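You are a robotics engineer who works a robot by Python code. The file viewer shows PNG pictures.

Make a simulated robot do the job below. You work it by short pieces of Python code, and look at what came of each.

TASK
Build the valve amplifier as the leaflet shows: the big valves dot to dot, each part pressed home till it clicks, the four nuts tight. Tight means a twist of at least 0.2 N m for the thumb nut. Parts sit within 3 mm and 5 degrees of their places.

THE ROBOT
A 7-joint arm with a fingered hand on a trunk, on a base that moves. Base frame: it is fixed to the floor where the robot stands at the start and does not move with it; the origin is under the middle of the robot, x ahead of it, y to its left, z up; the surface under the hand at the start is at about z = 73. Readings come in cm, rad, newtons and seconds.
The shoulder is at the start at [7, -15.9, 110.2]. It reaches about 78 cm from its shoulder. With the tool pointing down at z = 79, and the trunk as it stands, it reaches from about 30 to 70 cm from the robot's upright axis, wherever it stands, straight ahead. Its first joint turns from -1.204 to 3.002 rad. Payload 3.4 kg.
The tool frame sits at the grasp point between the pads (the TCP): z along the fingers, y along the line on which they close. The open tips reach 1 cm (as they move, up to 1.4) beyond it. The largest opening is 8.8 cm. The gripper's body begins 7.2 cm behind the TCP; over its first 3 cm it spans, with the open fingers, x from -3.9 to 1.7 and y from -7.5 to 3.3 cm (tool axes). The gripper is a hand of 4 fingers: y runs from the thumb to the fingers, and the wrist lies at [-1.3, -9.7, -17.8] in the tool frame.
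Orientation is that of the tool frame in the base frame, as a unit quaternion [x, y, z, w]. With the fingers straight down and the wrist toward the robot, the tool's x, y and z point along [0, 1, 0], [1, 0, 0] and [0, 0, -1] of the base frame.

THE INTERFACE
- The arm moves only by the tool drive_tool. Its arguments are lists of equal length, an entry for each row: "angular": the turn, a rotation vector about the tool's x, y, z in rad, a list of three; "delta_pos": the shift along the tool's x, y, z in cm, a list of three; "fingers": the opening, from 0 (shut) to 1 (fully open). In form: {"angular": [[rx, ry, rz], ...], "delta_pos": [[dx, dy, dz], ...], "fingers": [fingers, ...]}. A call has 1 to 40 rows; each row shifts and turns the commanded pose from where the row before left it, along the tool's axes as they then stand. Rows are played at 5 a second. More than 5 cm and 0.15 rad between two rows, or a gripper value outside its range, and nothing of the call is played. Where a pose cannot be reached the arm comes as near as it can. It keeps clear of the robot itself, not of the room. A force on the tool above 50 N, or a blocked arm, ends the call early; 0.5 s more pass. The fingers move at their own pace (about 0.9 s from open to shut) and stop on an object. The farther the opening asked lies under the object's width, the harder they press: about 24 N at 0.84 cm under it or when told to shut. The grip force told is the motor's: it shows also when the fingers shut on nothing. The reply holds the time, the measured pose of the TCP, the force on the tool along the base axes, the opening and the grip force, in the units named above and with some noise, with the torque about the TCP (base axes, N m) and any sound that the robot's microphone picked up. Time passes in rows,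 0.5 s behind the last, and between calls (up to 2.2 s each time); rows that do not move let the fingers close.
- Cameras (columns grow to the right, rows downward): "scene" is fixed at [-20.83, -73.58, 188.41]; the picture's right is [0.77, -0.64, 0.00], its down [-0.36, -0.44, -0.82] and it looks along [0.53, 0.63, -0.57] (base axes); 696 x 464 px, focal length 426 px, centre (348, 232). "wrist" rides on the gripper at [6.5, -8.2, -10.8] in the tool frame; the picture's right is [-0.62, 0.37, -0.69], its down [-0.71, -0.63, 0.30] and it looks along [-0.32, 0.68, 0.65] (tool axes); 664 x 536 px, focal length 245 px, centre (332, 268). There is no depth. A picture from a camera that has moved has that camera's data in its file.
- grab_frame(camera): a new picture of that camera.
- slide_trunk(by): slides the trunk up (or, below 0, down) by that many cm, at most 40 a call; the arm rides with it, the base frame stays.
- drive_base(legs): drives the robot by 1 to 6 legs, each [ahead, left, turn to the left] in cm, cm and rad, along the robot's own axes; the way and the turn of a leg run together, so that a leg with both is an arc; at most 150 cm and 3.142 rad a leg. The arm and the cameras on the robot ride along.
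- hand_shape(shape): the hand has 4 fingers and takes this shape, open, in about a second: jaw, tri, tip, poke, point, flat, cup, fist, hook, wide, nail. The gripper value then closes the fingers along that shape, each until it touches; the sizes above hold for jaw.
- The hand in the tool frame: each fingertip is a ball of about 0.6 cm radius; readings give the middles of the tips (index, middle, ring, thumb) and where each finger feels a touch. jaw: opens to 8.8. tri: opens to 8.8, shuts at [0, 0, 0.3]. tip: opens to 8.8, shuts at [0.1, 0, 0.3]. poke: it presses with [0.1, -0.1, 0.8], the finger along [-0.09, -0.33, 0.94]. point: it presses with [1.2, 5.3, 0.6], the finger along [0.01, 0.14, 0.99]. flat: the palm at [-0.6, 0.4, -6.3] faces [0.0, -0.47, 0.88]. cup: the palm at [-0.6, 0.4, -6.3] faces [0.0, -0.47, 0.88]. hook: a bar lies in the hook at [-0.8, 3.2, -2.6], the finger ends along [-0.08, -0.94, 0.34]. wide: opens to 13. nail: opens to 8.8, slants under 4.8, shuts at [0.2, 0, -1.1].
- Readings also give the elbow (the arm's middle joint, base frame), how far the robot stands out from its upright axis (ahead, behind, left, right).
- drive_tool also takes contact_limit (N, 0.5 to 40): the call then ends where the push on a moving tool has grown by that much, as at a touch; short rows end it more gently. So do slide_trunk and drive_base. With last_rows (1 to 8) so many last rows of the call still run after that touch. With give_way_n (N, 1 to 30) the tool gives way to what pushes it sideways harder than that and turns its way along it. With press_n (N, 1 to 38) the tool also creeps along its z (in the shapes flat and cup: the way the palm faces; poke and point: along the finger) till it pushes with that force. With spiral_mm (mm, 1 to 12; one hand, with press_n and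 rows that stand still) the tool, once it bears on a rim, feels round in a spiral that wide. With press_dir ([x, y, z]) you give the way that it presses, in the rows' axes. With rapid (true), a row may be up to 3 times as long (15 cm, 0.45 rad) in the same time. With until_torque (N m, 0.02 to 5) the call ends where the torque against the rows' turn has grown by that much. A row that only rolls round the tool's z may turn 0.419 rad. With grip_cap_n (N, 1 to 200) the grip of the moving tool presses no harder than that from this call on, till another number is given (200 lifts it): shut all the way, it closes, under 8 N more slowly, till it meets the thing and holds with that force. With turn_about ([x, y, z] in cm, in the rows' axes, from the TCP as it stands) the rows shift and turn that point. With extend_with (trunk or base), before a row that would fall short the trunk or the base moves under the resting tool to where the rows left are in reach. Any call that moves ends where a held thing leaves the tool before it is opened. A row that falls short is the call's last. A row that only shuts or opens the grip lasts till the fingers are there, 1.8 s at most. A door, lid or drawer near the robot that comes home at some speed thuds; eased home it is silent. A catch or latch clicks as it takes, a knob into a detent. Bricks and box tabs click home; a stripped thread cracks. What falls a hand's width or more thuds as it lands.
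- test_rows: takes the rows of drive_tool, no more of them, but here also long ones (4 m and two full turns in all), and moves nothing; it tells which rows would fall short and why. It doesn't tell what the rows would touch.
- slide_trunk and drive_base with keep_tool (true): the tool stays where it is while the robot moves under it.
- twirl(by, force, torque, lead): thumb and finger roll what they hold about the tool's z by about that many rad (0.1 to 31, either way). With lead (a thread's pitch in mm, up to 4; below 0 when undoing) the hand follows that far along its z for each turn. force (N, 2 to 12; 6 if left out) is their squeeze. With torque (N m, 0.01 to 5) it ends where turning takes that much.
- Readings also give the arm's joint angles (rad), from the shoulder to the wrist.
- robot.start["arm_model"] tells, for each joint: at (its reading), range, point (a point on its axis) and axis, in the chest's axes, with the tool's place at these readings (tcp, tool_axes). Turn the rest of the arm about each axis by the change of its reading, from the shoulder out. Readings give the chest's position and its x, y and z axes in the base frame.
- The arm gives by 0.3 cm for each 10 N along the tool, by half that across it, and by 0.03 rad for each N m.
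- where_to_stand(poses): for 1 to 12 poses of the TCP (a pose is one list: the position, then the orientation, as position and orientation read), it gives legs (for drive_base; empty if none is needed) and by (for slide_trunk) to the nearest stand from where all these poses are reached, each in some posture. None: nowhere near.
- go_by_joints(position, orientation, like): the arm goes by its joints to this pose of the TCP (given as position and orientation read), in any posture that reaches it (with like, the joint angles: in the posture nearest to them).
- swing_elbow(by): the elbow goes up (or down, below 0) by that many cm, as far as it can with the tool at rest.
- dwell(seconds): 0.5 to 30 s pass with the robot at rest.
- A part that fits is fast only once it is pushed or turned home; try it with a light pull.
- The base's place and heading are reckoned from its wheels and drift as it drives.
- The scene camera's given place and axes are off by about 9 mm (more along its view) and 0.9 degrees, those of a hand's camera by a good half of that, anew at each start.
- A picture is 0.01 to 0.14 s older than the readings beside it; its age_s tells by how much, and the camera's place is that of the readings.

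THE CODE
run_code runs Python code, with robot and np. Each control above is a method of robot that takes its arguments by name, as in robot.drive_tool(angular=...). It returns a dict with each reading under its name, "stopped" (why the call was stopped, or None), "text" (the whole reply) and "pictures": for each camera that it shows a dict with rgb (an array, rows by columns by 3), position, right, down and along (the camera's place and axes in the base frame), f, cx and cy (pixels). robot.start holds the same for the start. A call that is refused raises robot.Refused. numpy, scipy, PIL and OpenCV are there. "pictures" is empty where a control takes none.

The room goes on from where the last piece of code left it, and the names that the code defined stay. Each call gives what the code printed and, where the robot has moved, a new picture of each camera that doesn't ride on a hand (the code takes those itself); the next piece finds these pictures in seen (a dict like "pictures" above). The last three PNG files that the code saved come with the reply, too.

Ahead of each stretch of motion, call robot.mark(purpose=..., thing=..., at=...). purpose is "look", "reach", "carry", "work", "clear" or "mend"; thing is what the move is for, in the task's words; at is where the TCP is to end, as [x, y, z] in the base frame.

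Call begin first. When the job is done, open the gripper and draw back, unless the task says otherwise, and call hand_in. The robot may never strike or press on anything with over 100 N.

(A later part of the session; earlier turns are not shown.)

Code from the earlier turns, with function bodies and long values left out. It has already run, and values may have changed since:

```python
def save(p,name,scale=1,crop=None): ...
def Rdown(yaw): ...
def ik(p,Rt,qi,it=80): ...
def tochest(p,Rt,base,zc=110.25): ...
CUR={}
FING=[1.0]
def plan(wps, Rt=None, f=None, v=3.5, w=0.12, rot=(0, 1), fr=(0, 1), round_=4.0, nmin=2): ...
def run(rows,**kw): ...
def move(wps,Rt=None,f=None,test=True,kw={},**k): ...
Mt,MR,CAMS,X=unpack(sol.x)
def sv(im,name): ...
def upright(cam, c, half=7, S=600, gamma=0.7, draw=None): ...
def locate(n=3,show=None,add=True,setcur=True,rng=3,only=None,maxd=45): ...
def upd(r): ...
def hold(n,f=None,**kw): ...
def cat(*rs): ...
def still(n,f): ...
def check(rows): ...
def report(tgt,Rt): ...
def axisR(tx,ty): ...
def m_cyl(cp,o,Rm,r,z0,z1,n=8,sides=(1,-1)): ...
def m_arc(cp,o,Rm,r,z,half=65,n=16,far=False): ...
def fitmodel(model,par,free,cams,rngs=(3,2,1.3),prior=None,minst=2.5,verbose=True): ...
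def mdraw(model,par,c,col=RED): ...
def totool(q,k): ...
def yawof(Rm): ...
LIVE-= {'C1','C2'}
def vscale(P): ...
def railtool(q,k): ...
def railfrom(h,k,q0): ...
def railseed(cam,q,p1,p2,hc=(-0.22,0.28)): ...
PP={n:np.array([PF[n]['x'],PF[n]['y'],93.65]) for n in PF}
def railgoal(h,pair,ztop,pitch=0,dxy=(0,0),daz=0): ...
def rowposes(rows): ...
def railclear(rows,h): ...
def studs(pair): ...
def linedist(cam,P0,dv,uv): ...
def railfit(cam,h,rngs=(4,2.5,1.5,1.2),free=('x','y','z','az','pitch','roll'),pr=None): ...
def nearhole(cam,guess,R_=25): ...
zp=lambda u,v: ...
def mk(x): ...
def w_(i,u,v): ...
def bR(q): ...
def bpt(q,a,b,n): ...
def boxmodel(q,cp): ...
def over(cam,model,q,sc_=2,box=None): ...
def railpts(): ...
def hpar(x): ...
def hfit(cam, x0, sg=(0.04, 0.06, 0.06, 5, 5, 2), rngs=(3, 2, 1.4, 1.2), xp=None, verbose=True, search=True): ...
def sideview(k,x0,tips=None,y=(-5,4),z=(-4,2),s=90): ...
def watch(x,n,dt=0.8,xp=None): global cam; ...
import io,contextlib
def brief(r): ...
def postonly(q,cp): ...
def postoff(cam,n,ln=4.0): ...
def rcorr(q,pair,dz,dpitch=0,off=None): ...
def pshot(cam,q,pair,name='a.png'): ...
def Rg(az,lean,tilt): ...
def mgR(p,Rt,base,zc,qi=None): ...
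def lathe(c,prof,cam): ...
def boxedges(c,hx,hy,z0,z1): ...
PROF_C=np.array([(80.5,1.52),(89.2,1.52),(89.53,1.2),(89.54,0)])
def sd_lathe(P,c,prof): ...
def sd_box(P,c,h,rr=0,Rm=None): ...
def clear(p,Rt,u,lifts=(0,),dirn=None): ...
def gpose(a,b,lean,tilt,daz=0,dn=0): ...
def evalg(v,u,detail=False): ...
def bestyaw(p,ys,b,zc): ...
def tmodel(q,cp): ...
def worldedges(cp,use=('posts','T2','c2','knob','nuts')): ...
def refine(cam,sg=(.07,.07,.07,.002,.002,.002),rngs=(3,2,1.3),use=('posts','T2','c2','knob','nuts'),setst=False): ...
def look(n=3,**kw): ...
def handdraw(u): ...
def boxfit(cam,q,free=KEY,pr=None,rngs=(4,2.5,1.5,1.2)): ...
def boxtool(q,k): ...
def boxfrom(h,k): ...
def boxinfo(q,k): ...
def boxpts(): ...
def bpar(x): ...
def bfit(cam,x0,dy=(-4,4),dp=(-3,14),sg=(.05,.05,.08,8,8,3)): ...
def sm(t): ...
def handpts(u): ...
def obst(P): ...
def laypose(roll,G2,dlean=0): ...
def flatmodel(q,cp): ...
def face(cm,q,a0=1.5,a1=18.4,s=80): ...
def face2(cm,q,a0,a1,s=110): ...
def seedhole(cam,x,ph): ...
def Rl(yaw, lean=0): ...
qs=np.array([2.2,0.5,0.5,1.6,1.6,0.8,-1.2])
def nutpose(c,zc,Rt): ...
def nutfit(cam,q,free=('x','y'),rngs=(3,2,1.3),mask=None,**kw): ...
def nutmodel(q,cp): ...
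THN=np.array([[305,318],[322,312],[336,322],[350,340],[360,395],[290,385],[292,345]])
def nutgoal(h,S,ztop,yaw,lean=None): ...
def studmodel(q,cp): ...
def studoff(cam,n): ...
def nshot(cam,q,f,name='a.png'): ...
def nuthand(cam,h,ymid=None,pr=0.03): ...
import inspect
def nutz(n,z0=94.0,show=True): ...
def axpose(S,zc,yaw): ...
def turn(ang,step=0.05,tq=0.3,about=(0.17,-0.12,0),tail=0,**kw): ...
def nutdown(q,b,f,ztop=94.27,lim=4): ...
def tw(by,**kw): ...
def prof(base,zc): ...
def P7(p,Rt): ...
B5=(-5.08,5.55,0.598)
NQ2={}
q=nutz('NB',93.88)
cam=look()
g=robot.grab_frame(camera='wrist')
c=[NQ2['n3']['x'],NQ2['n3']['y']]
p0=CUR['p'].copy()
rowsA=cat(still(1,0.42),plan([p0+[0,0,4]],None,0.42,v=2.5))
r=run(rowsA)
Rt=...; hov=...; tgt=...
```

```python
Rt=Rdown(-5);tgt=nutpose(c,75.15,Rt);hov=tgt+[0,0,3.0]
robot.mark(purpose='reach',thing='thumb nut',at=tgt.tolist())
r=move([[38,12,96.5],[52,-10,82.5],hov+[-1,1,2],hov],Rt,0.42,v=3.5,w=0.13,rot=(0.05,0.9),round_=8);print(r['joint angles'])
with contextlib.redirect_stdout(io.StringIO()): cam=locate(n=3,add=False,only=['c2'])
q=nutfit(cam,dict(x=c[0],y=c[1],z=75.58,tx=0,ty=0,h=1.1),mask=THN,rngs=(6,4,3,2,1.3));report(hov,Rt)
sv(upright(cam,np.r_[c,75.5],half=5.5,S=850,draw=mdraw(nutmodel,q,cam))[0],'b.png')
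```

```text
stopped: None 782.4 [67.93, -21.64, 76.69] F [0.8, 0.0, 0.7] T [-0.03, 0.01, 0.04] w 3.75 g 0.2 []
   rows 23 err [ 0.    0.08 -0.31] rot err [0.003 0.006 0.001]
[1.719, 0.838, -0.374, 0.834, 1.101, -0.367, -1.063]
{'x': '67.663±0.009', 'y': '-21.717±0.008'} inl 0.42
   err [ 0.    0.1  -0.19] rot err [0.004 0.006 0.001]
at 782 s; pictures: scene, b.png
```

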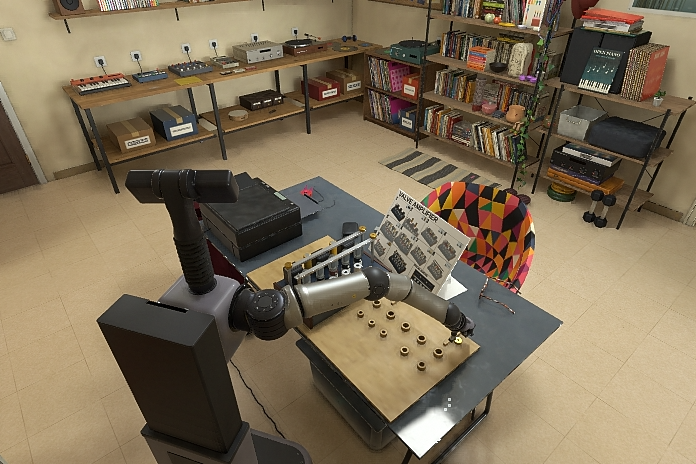

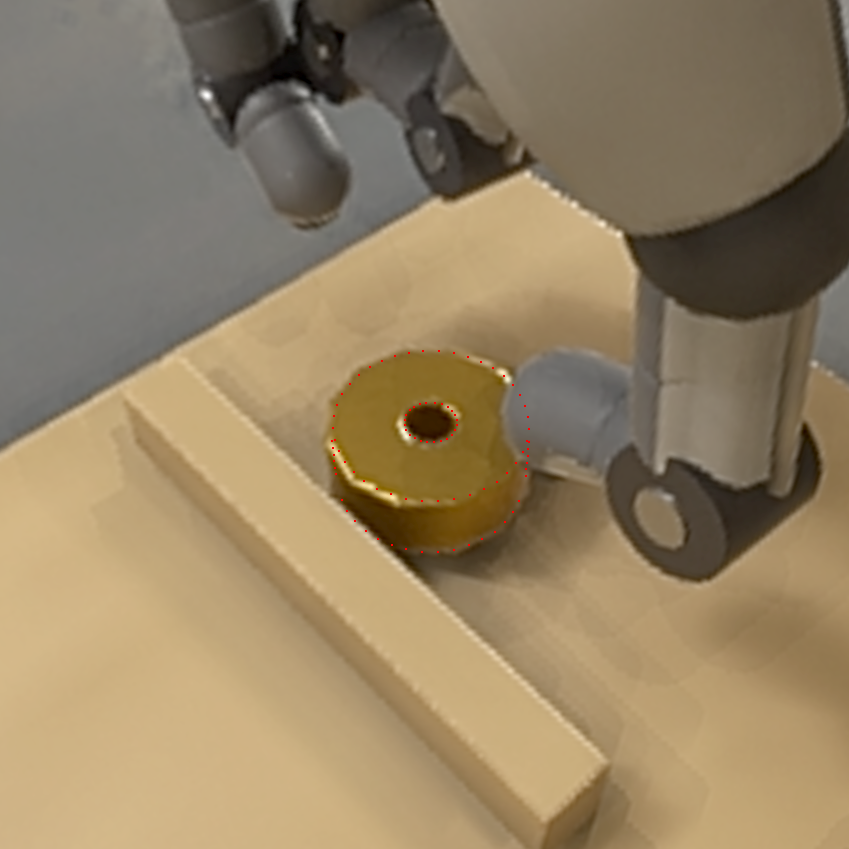

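```python
tgt=nutpose([q['x'],q['y']],75.17,Rt)
r=move([tgt],Rt,0.42,v=1.0,nmin=4,kw=dict(contact_limit=5))
assert r['stopped'] is None
r=hold(1,0.0,grip_cap_n=6);print(r['fingertips'],r.get('touch'))
LIVE.discard('n3')
with contextlib.redirect_stdout(io.StringIO()): cam=locate(n=3,add=False,only=['c2'])
q=nutfit(cam,dict(q),mask=THN);HN=totool(q,cam['key']);print(HN[0])
sv(upright(cam,np.r_[c,75.5],half=4.5,S=800,draw=mdraw(nutmodel,q,cam))[0],'b.png')
hov,Rt2=nutgoal(HN,PP['NF'],96.3,-20)
p0=CUR['p'].copy()
wps=[p0+[0,0,3.5],[52,-10,84],[37,13,96.5],hov+[0.3,-2,1.0],hov]
rows=plan(wps,Rt2,0.0,v=3.5,w=0.12,rot=(0.1,0.6),round_=8);print(len(rows['fingers']),robot.test_rows(**rows)['text'])
```

```text
stopped: None 785.0 [67.89, -21.86, 74.0] F [-0.2, 0.1, 0.2] T [0.02, 0.02, -0.01] w 3.75 g 0.0 []
   rows 6 err [ 0.04 -0.1  -0.02] rot err [-0.003 -0.003  0.003]
stopped: None 786.6 [67.87, -21.88, 74.03] F [0.3, -0.8, -0.2] T [-0.04, 0.04, -0.01] w 1.94 g 5.7 ['mean force: [-0.03, -0.07, 0.11]', 'touch: [[0.33, 1.25, -1.03], -, -, [0.11, -1.52, -1.11]]']
[[0.13, 1.47, -0.98], [-0.68, -0.22, -4.5], [-2.14, -0.61, -5.06], [0.22, -1.78, -1.1]] [[0.33, 1.25, -1.03], None, None, [0.11, -1.52, -1.11]]
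{'x': '67.897±0.007', 'y': '-21.729±0.007'} inl 0.61
[ 0.21622088  0.03161533 -1.48320117]
22 every row is in reach
fingertips at the last pose, as now bent (base frame): [[35.6, 22.2, 95.7], [33.6, 22.0, 99.3], [32.8, 20.7, 99.9], [32.5, 23.3, 95.8]]
at 787 s; pictures: scene, b.png
```

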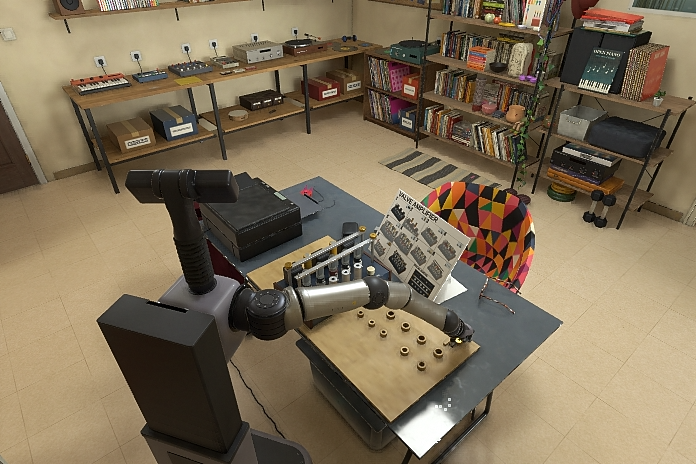

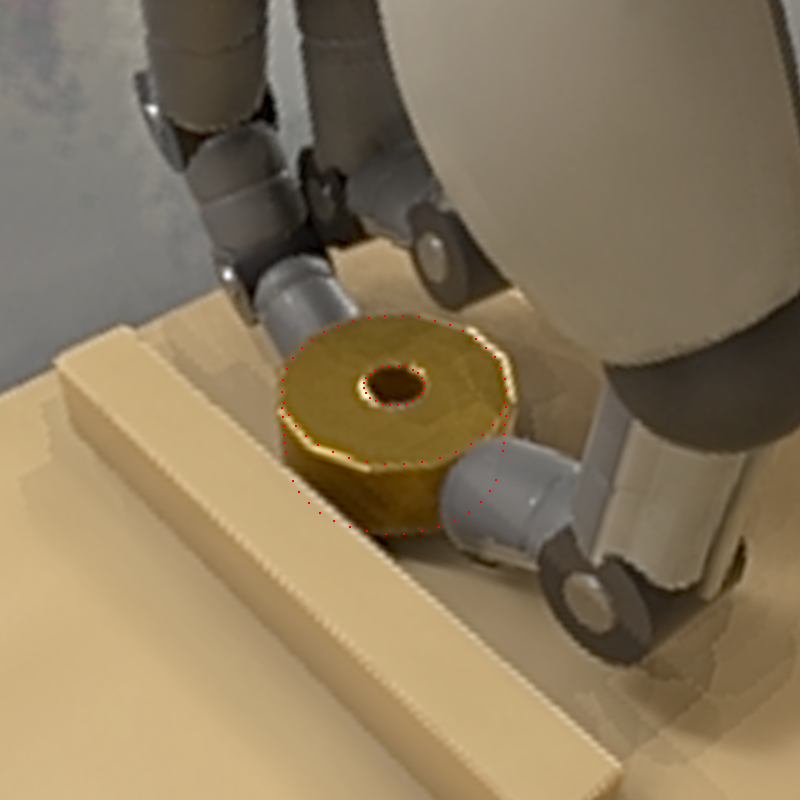

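```python
Rt=Rt2
robot.mark(purpose='carry',thing='thumb nut',at=(hov-[0,0,2]).tolist())
r=run(rows);print(r['joint angles'],r['elbow'])
with contextlib.redirect_stdout(io.StringIO()): cam=locate(n=3,add=False,only=['c2'])
cam=refine(cam,sg=(.2,.2,.07,.002,.002,.004),rngs=(4,3,2,1.3),setst=True)
save(cam,'b.png',1.5)
q,HN,b=nuthand(cam,HN); f=studoff(cam,'NF'); nshot(cam,q,f);report(hov,Rt)
```

```text
stopped: None 791.9 [34.1, 22.45, 94.8] F [0.6, 0.0, 0.1] T [0.03, 0.0, 0.01] w 1.89 g 5.9 ['touch: [[0.29, 1.18, -0.98], -, -, [0.04, -1.42, -1.08]]']
[2.569, 0.124, 0.632, 2.164, 1.787, 1.1, -0.686] [24.34, 4.51, 133.71]
W186 refined [34.07 22.31 94.79] corr [-0.043 -0.045 -0.053 -0.001  0.002  0.   ] inl 74 of 119
stance [-0.0878228  -0.18685698 -0.00095392]
nut top in tool [ 0.34 -0.18 -1.69] tilt [-0.044  0.027] bottom [34.08 22.65 95.12]
NF stud seen at [34.16  22.523] off [-0.003  0.003]
   err [ 0.01 -0.02 -0.03] rot err [ 0.003  0.    -0.   ]
at 792 s; pictures: scene, b.png, a.png
```

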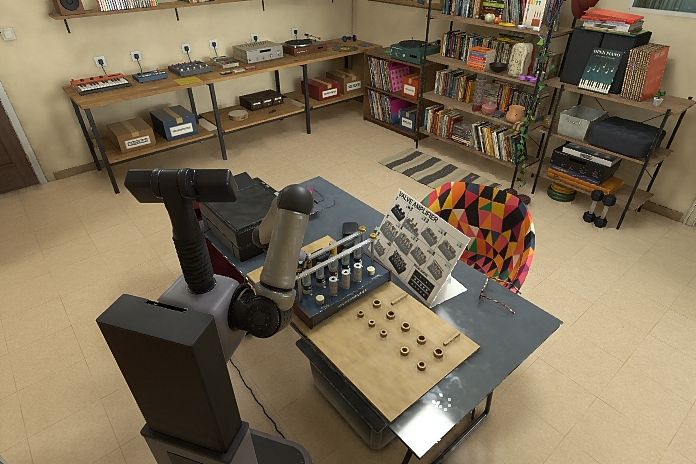

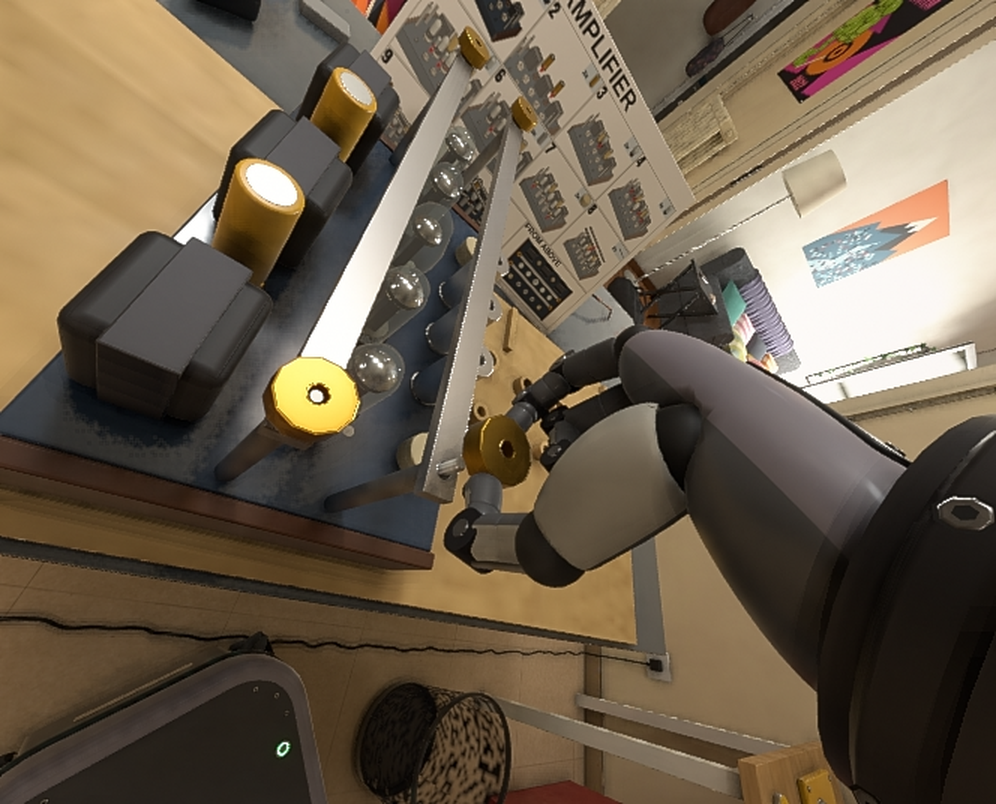

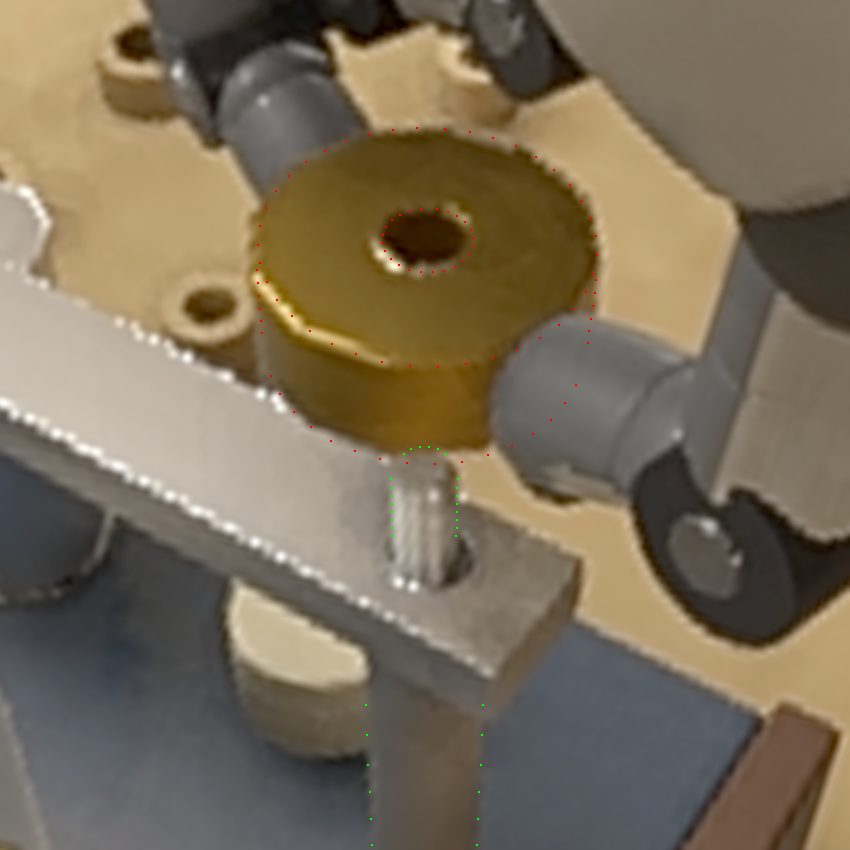

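```python
b=np.array([34.115,22.59,95.05]);q['z']=96.42
r=nutdown(q,b,f)
cam=look(); q,HN,b=nuthand(cam,HN,ymid=-0.11); nshot(cam,q,f)
```

```text
stopped: None 794.2 [34.23, 22.43, 92.6] F [-0.2, -1.0, -1.2] T [0.01, 0.0, 0.01] w 1.89 g 5.6 ['mean force: [-0.75, -0.44, -0.98]', 'touch: [[0.3, 1.28, -1.07], -, -, [0.06, -1.38, -1.13]]']
W187 refined [34.14 22.23 92.64] corr [-0.032 -0.022 -0.001  0.     0.001  0.001] inl 78 of 115
nut top in tool [ 0.34 -0.13 -1.64] tilt [-0.032  0.026] bottom [34.18 22.56 92.92]
at 795 s; pictures: scene, a.png
```

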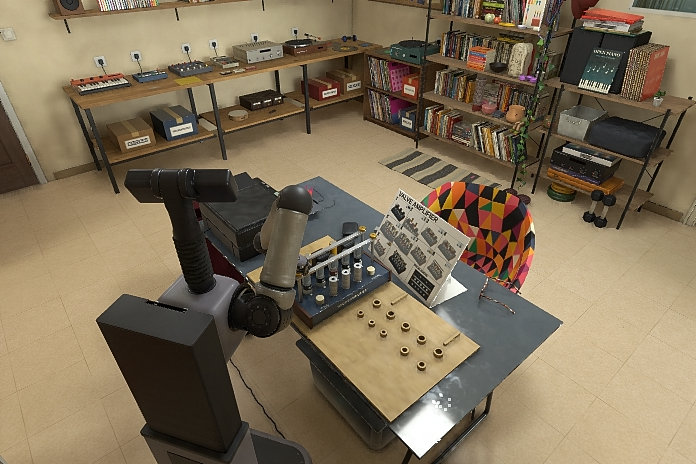

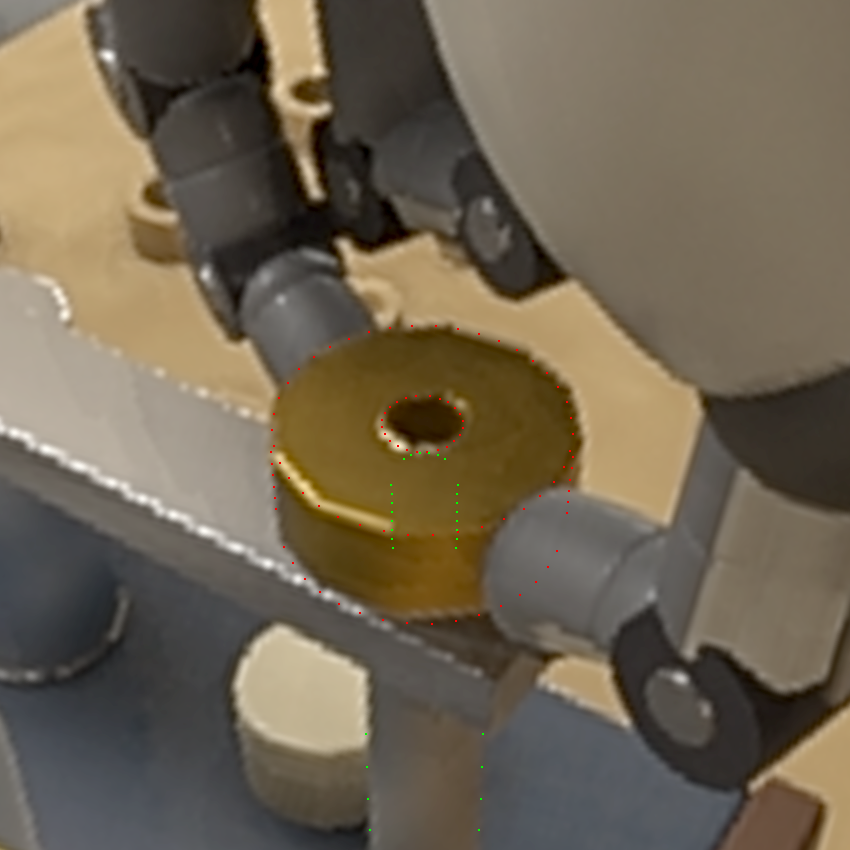

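```python
robot.mark(purpose='work',thing='thumb nut',at=(CUR['p']-[0,0,0.35]).tolist())
r=tw(16,force=6)
q=nutz('NF',93.92)
if r['stopped'] is None and q['z']<94.15:
    r=tw(8,force=8,torque=0.08)
    q=nutz('NF',93.88)
print(yawof(CUR['R']),CUR['R'].T@(np.r_[PP['NF'][:2],93.4]-CUR['p']))
```

```text
{'stopped': None, 'clock': 852.1, 'position': [34.12, 22.44, 92.42], 'mean force': None, 'wrist_torque': [0.0, -0.01, -0.01], 'width': 2.63, 'fingers rolled': 15.952, 'strokes': 29, 'fingertips': [[0.72, 1.92, -1.03], [-0.74, -0.25, -4.32], [-2.07, -0.46, -5.01], [-0.28, -2.01, -1.05]]} []
W188 refined [34.1  22.28 92.43] corr [-0.011  0.09  -0.017  0.001  0.001  0.001] inl 83 of 114
[np.float64(93.29), np.float64(93.47), np.float64(93.49), np.float64(93.83), np.float64(93.93), np.float64(93.94), np.float64(93.94), np.float64(93.94), np.float64(93.94), np.float64(93.95), np.float64(94.15), np.float64(94.38), np.float64(94.56)]
{'x': '34.157±0.009', 'y': '22.520±0.009', 'z': '93.942±0.012'} inl 0.59
{'stopped': 'the twist at the wrist rose to the torque asked for', 'clock': 885.8, 'position': [34.01, 22.51, 91.72], 'mean force': [-0.3, 0.29, 1.27], 'wrist_torque': [-0.07, -0.05, -0.01], 'width': 2.97, 'fingers rolled': 3.875, 'strokes': 9, 'fingertips': [[0.07, 2.12, -1.03], [-0.75, -0.37, -4.05], [-2.1, -0.57, -4.65], [0.12, -2.2, -1.11]]} ['stopped: the twist at the wrist rose to the torque asked for']
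W189 refined [33.9  22.35 91.81] corr [-0.018 -0.01   0.016  0.001  0.001 -0.001] inl 50 of 67
[np.float64(93.2), np.float64(93.46), np.float64(93.5), np.float64(93.76), np.float64(93.79), np.float64(93.81), np.float64(93.81), np.float64(93.83), np.float64(94.1), np.float64(94.14), np.float64(94.24), np.float64(94.28), np.float64(94.6)]
{'x': '34.108±0.006', 'y': '22.899±0.031', 'z': '94.090±0.029'} inl 0.57
-47.4779967677779 [ 0.31584813  0.05126735 -1.59077741]
at 886 s; pictures: scene, b.png
```

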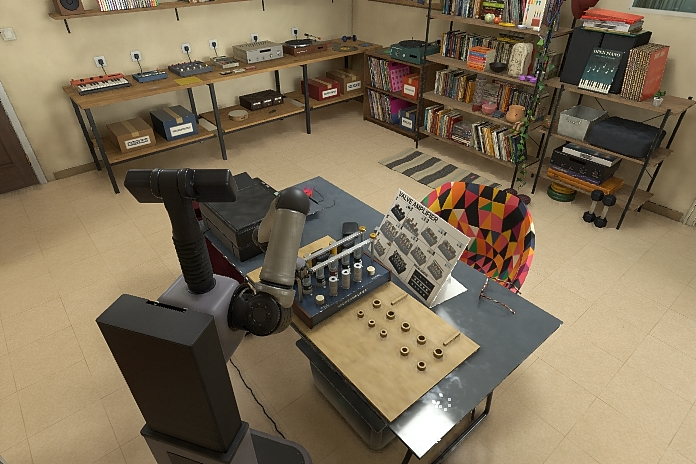

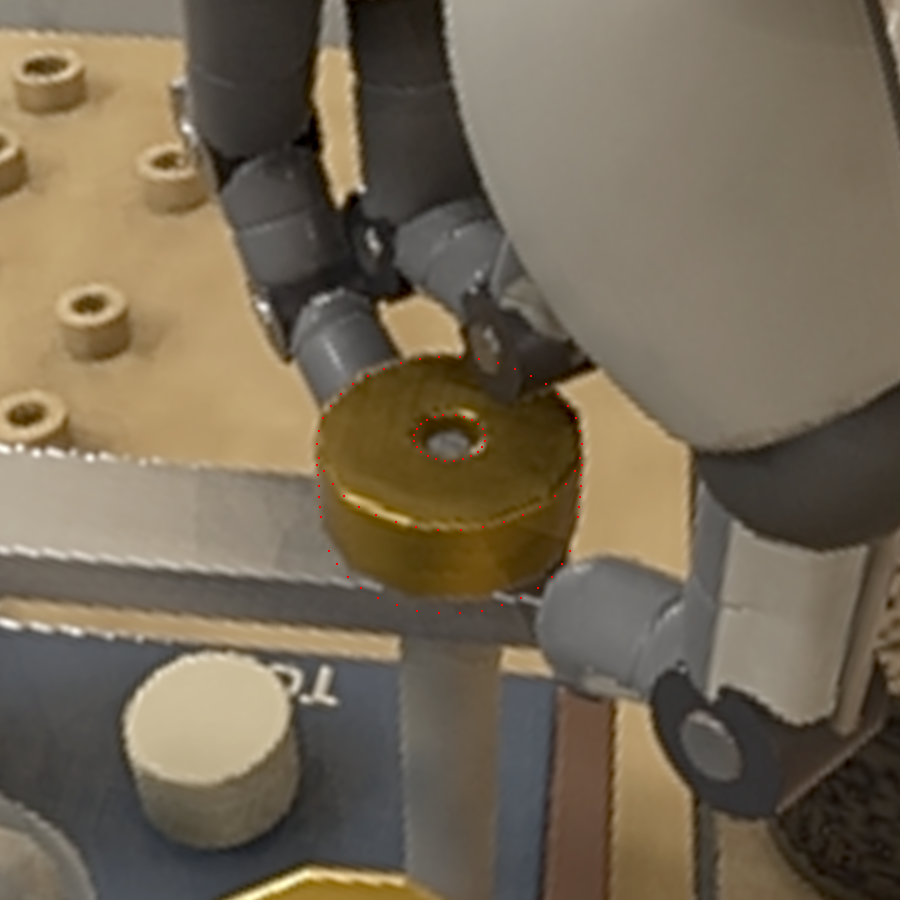

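```python
tgt,Rt=axpose(PP['NF'],93.52,-30)
robot.mark(purpose='work',thing='thumb nut',at=tgt.tolist())
FING[0]=0.36
r=move([tgt],Rt,0.36,v=0.5,w=0.12,rot=(0.3,1))
cam=look();print(CUR['R'].T@(np.r_[PP['NF'][:2],93.4]-CUR['p']))
sv(upright(cam,np.r_[PP['NF'][:2],93.6],half=4.5,S=900)[0],'a.png')
```

```text
stopped: None 887.6 [34.14, 22.38, 92.34] F [0.1, -0.1, -0.3] T [0.01, 0.0, 0.0] w 3.12 g 0.0 []
   rows 7 err [-0.1  -0.11 -0.06] rot err [ 0.001 -0.002 -0.001]
W190 refined [34.07 22.3  92.34] corr [-0.009 -0.029 -0.066  0.     0.002  0.   ] inl 74 of 91
[ 0.23913598 -0.03626527 -1.06010891]
at 888 s; pictures: scene, a.png
```

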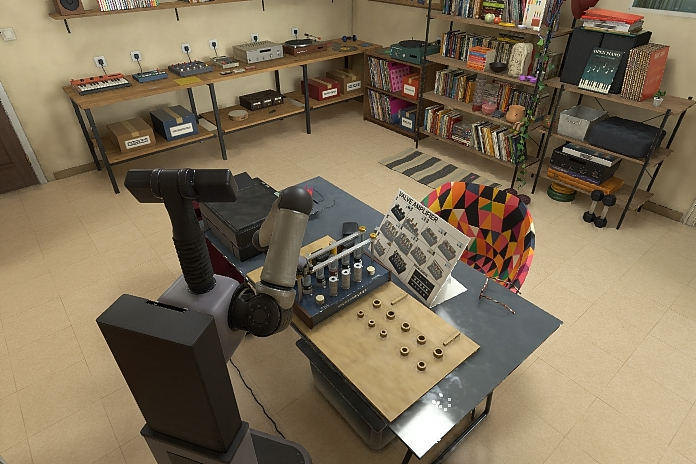

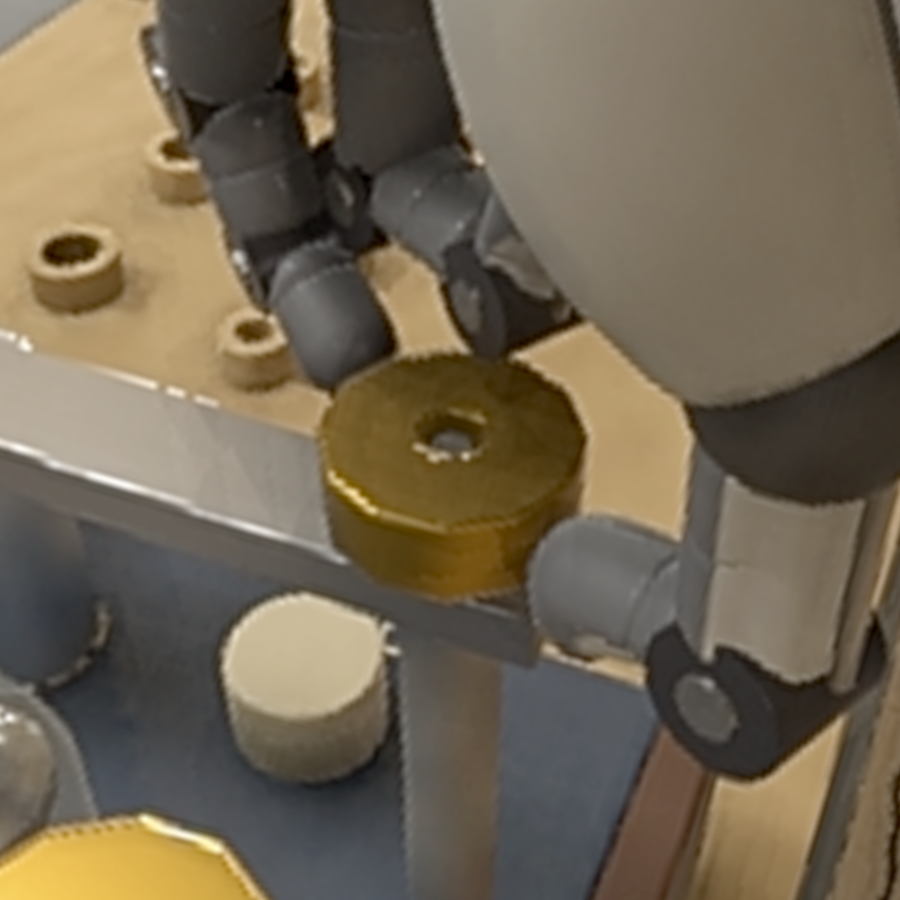

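```python
r=hold(3,0.0,grip_cap_n=200);print(r['fingertips'],r.get('touch'))
t0=r['wrist_torque'][2]
r=turn(0.75,0.04,float(np.clip(0.31-t0,0.1,0.42)),about=(0.22,-0.06,0))
cam=look();sv(upright(cam,np.r_[PP['NF'][:2],93.6],half=4.5,S=900)[0],'a.png')
```

```text
stopped: None 889.5 [34.11, 22.35, 92.36] F [-0.9, -0.5, 0.3] T [-0.01, -0.01, -0.04] w 2.12 g 21.6 ['mean force: [-0.43, -0.56, 0.14]', 'touch: [[0.4, 1.24, -0.68], -, -, [0.04, -1.38, -0.96]]']
[[0.17, 1.64, -1.06], [-0.7, -0.26, -4.81], [-2.11, -0.49, -5.45], [0.18, -1.89, -1.14]] [[0.4, 1.24, -0.68], None, None, [0.04, -1.38, -0.96]]
stopped: stopped in row 19: the torque grew by the amount asked; the commanded pose is now the measured one 895.9 [33.86, 22.47, 92.4] F [-1.9, -0.6, 1.4] T [-0.07, -0.03, 0.3] w 1.85 g 23.4 ['touch: [[0.1, 1.21, -0.7], -, -, [0.41, -1.45, -0.77]]', 'stopped in row 19: the torque grew by the amount asked; the commanded pose is now the measured one']
yaw -70.8 [[0.23, 1.5, -1.05], [-0.88, -0.21, -4.91], [-2.2, -0.27, -5.5], [0.24, -1.77, -1.07]] [[0.1, 1.21, -0.7], None, None, [0.41, -1.45, -0.77]]
W191 refined [33.82 22.23 92.33] corr [ 0.007 -0.03  -0.059  0.     0.    -0.   ] inl 45 of 57
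at 896 s; pictures: scene, a.png
```

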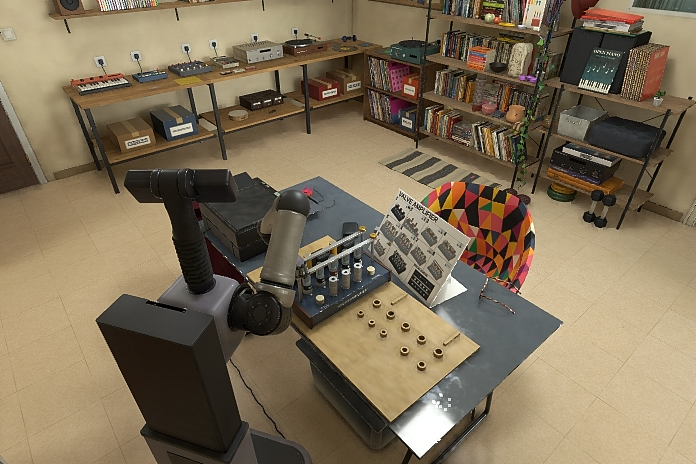

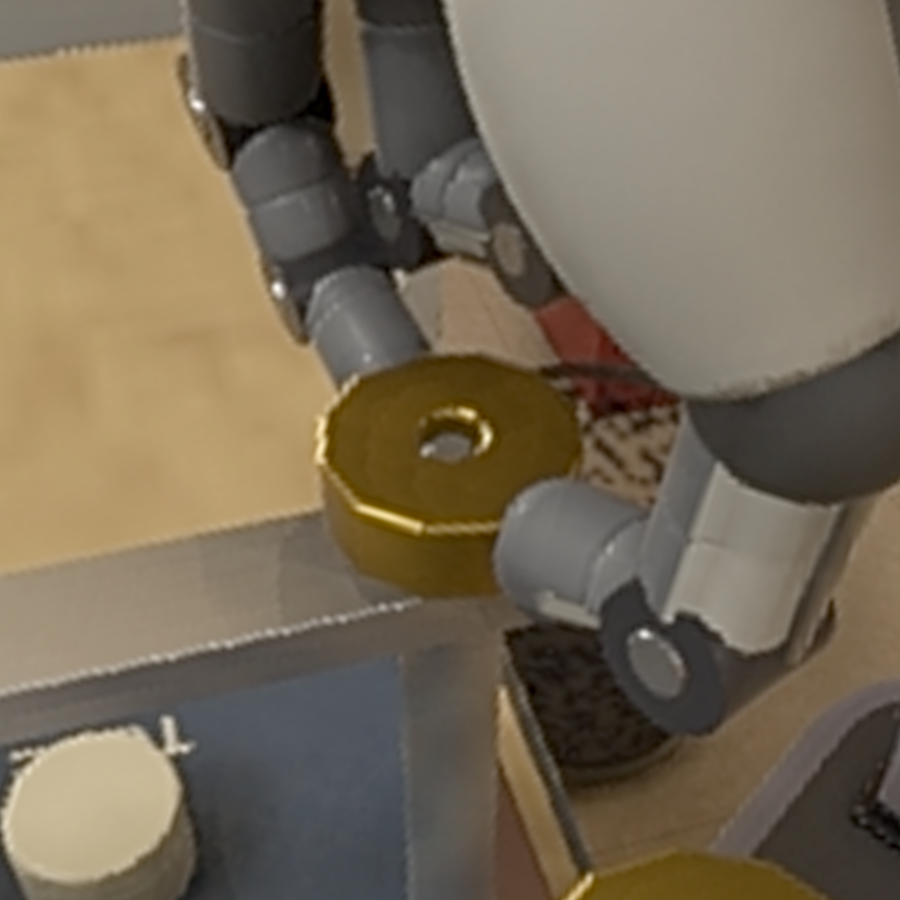

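```python
p0=CUR['p'].copy()
robot.mark(purpose='clear',thing='thumb nut',at=(p0+[0,0,5]).tolist())
FING[0]=0.35
rows=cat(still(1,0.35),plan([p0+[0,0,5]],None,0.6,v=2.5,fr=(0.5,1)));check(rows);r=run(rows)
cam=look();save(cam,'a.png',1.6)
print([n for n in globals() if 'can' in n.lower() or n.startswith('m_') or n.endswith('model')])
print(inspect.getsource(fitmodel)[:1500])
```

```text
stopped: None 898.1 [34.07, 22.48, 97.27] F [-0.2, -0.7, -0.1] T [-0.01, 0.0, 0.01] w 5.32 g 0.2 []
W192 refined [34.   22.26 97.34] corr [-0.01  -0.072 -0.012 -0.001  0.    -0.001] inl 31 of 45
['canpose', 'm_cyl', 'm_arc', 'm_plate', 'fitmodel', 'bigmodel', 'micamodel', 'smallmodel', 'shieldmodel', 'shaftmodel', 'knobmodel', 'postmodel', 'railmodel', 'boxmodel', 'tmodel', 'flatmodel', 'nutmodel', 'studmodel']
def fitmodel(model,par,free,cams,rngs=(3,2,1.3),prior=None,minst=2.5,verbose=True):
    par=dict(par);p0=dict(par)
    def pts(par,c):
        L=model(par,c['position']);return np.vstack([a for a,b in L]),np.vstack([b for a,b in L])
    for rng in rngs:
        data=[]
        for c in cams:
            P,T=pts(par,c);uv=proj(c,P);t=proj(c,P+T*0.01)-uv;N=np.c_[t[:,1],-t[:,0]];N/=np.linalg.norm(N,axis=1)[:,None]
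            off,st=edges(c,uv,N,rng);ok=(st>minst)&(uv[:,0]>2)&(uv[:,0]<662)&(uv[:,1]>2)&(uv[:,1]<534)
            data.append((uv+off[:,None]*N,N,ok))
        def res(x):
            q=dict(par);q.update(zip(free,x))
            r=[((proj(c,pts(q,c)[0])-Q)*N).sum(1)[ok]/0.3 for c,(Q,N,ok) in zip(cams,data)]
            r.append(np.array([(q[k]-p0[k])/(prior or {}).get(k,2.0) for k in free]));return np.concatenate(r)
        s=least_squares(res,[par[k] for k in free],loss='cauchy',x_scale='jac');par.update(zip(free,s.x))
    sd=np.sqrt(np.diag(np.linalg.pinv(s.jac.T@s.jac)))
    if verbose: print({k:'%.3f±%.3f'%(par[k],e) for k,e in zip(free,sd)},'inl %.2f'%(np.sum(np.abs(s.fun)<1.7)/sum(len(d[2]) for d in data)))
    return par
at 898 s; pictures: scene, a.png
```

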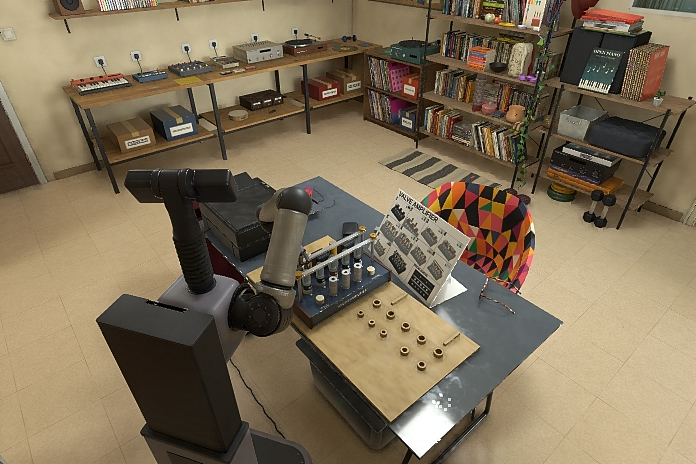

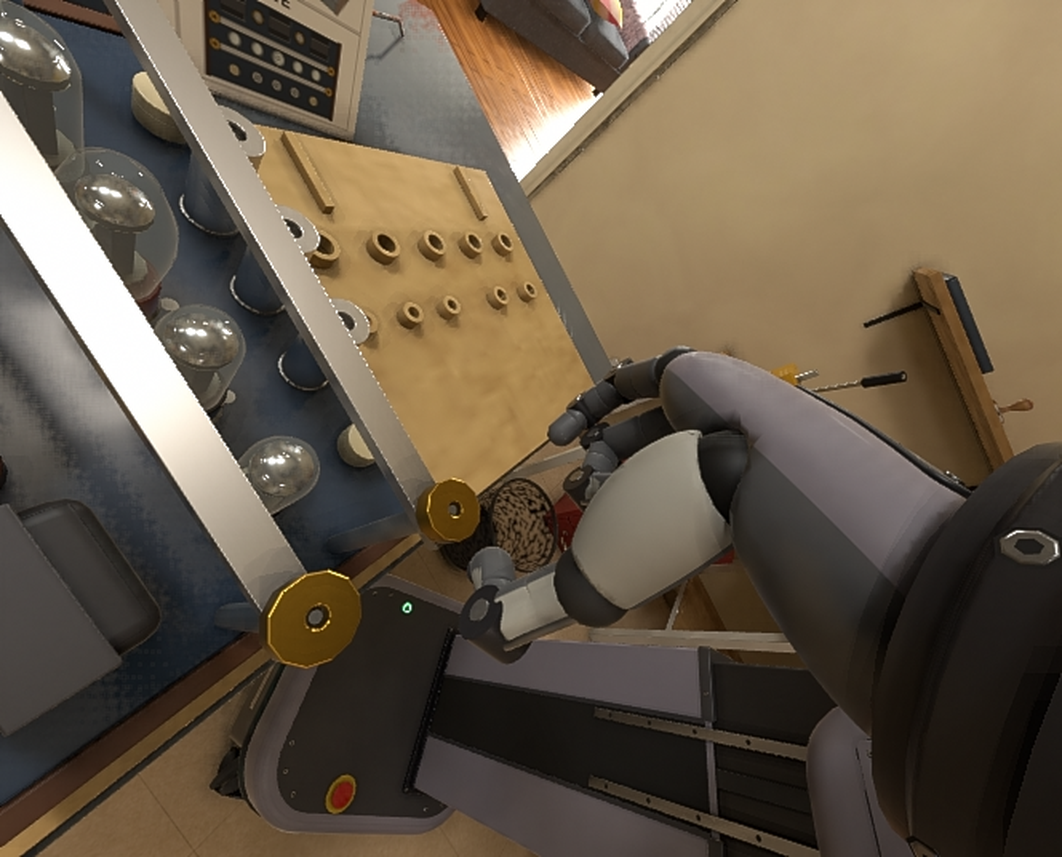

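```python
print(PROF_C)
rC=float(np.max(np.array(PROF_C)[:,1]))
def cmodel(q,cp):
    o=np.array([q['x'],q['y'],q['z']]);Rm=axisR(q['tx'],q['ty'])
    return m_cyl(cp,o,Rm,q['r'],-5.0,-0.6,n=12)+m_arc(cp,o,Rm,q['rt'],0,half=175,n=40)
cams=[CAMS[k] for k in('W175','W176','W178','W186','W187','W188')]
QQ={}
for n,c0 in(('c1',(45.05,33.75)),('c2',X['c2'][:2])):
    cs=cams+([CAMS[k] for k in('W159','W160','W168')] if n=='c2' else [])
    QQ[n]=fitmodel(cmodel,dict(x=c0[0],y=c0[1],z=89.53,tx=0,ty=0,r=rC,rt=1.25),['x','y','z','tx','ty','r','rt'],cs,rngs=(5,3,2,1.3),prior=dict(tx=.03,ty=.03))
cam=CAMS['W176'];sv(upright(cam,np.array([49,33.8,85.5]),half=9,S=900,draw=mdraw(cmodel,QQ['c1'],cam)+mdraw(cmodel,QQ['c2'],cam))[0],'a.png')
cam=CAMS['W187'];sv(upright(cam,np.array([49,33.8,85.5]),half=9,S=900,draw=mdraw(cmodel,QQ['c1'],cam)+mdraw(cmodel,QQ['c2'],cam))[0],'b.png')
```

```text
[[80.5   1.52]
 [89.2   1.52]
 [89.53  1.2 ]
 [89.54  0.  ]]
{'x': '45.094±0.017', 'y': '33.867±0.004', 'z': '89.613±0.014', 'tx': '0.006±0.006', 'ty': '0.011±0.001', 'r': '1.519±0.002', 'rt': '1.194±0.008'} inl 0.77
{'x': '57.287±0.004', 'y': '33.972±0.004', 'z': '89.405±0.003', 'tx': '0.016±0.002', 'ty': '-0.009±0.001', 'r': '1.517±0.003', 'rt': '1.469±0.003'} inl 0.71
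at 898 s; pictures: a.png, b.png
```

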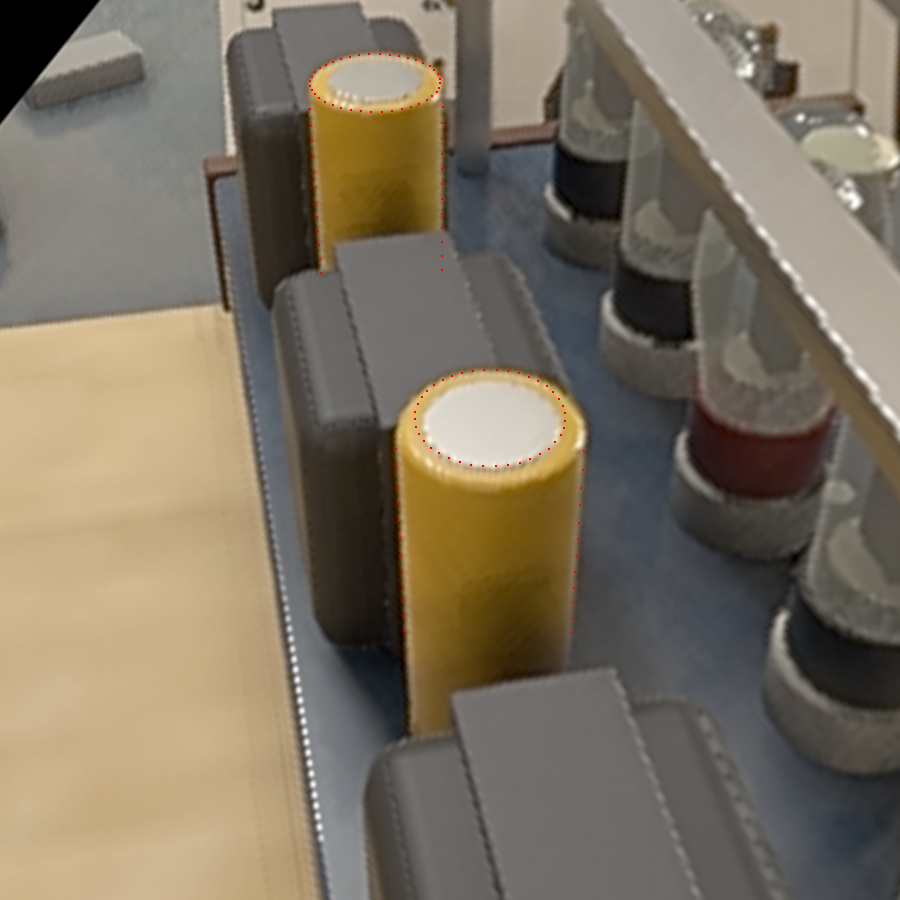

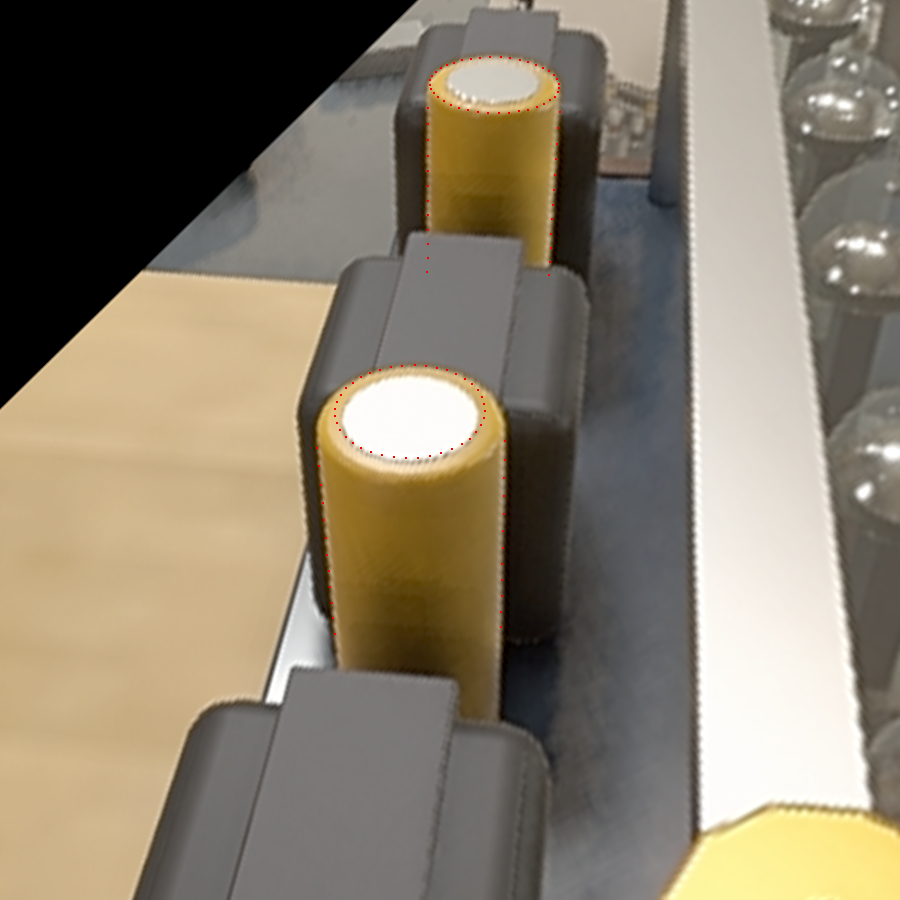

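```python
def dmodel(q,cp):
    o=np.array([q['x'],q['y'],q['z']]);Rm=axisR(0,0)
    return m_arc(cp,o,Rm,q['rt'],0,half=175,n=40)
for n,c0 in(('c1',(45.09,33.86)),('c2',(57.28,33.96))):
    cs=cams+([CAMS[k] for k in('W159','W160','W168')] if n=='c2' else [])
    QQ[n]=fitmodel(dmodel,dict(x=c0[0],y=c0[1],z=89.54,rt=1.07),['x','y','z','rt'],cs,rngs=(1.6,1.2,1.0),prior=dict(rt=.02))
cam=CAMS['W176'];sv(upright(cam,np.array([49,33.8,89.5]),half=6,S=900,draw=mdraw(dmodel,QQ['c1'],cam)+mdraw(dmodel,QQ['c2'],cam))[0],'a.png')
```

```text
{'x': '45.053±0.015', 'y': '33.863±0.003', 'z': '89.509±0.013', 'rt': '1.068±0.002'} inl 0.98
{'x': '57.295±0.007', 'y': '33.917±0.007', 'z': '89.546±0.004', 'rt': '1.129±0.005'} inl 0.53
at 898 s; pictures: a.png
```

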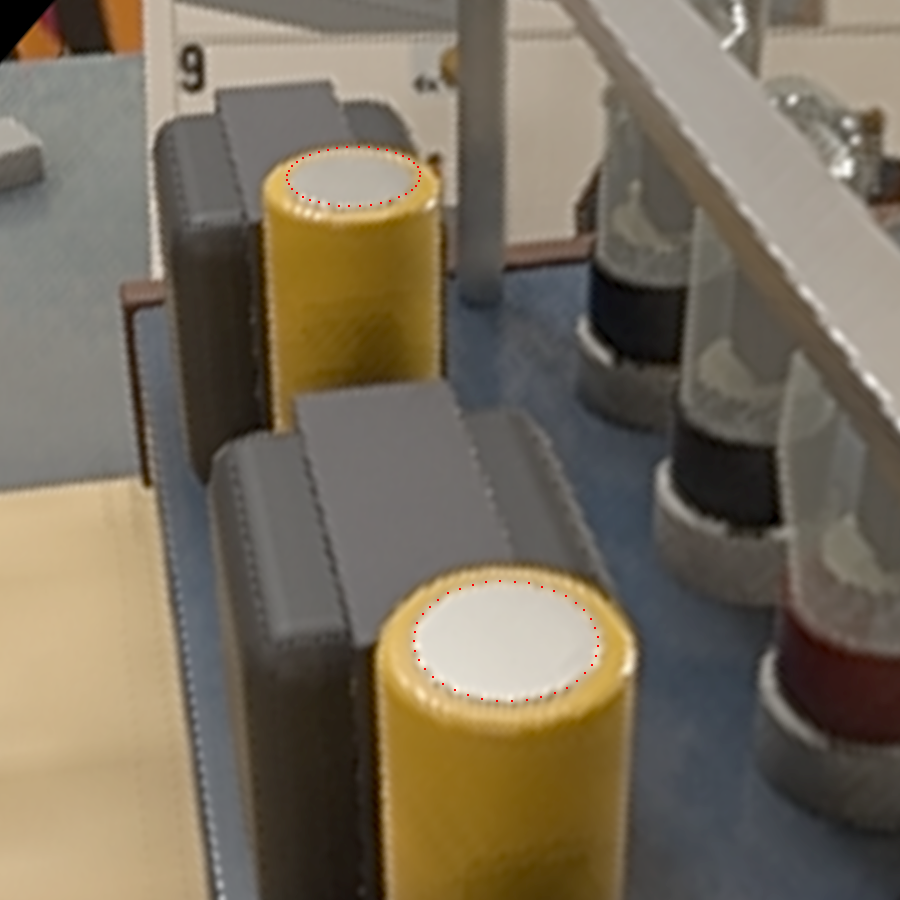

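```python
tgt=np.array([38,2,104.]);Rt=Rdown(-35)
robot.mark(purpose='clear',thing='valve amplifier',at=tgt.tolist())
r=move([CUR['p']+[0,-5,4],tgt],Rt,1.0,v=3.0,w=0.12,round_=6)
with contextlib.redirect_stdout(io.StringIO()): cam=locate(n=3,add=False,only=['c2'])
save(cam,'a.png',1.6)
from PIL import Image
ims=[]
for i in range(4):
    g=robot.grab_frame(camera='scene');p=g['pictures']['scene'] if 'pictures' in g and g['pictures'] else None
    ims.append(np.array(p['rgb'],float))
im=np.mean(ims,0).astype(np.uint8)[170:440,225:520]
Image.fromarray(im).resize((295*4,270*4),Image.LANCZOS).save('b.png')
```

```text
stopped: None 900.8 [37.97, 2.13, 103.97] F [-0.3, -0.2, 0.3] T [-0.02, -0.02, 0.02] w 8.67 g 0.1 []
   rows 11 err [-0.13 -0.05 -0.03] rot err [ 0.003 -0.001  0.001]
at 901 s; pictures: scene, a.png, b.png
```

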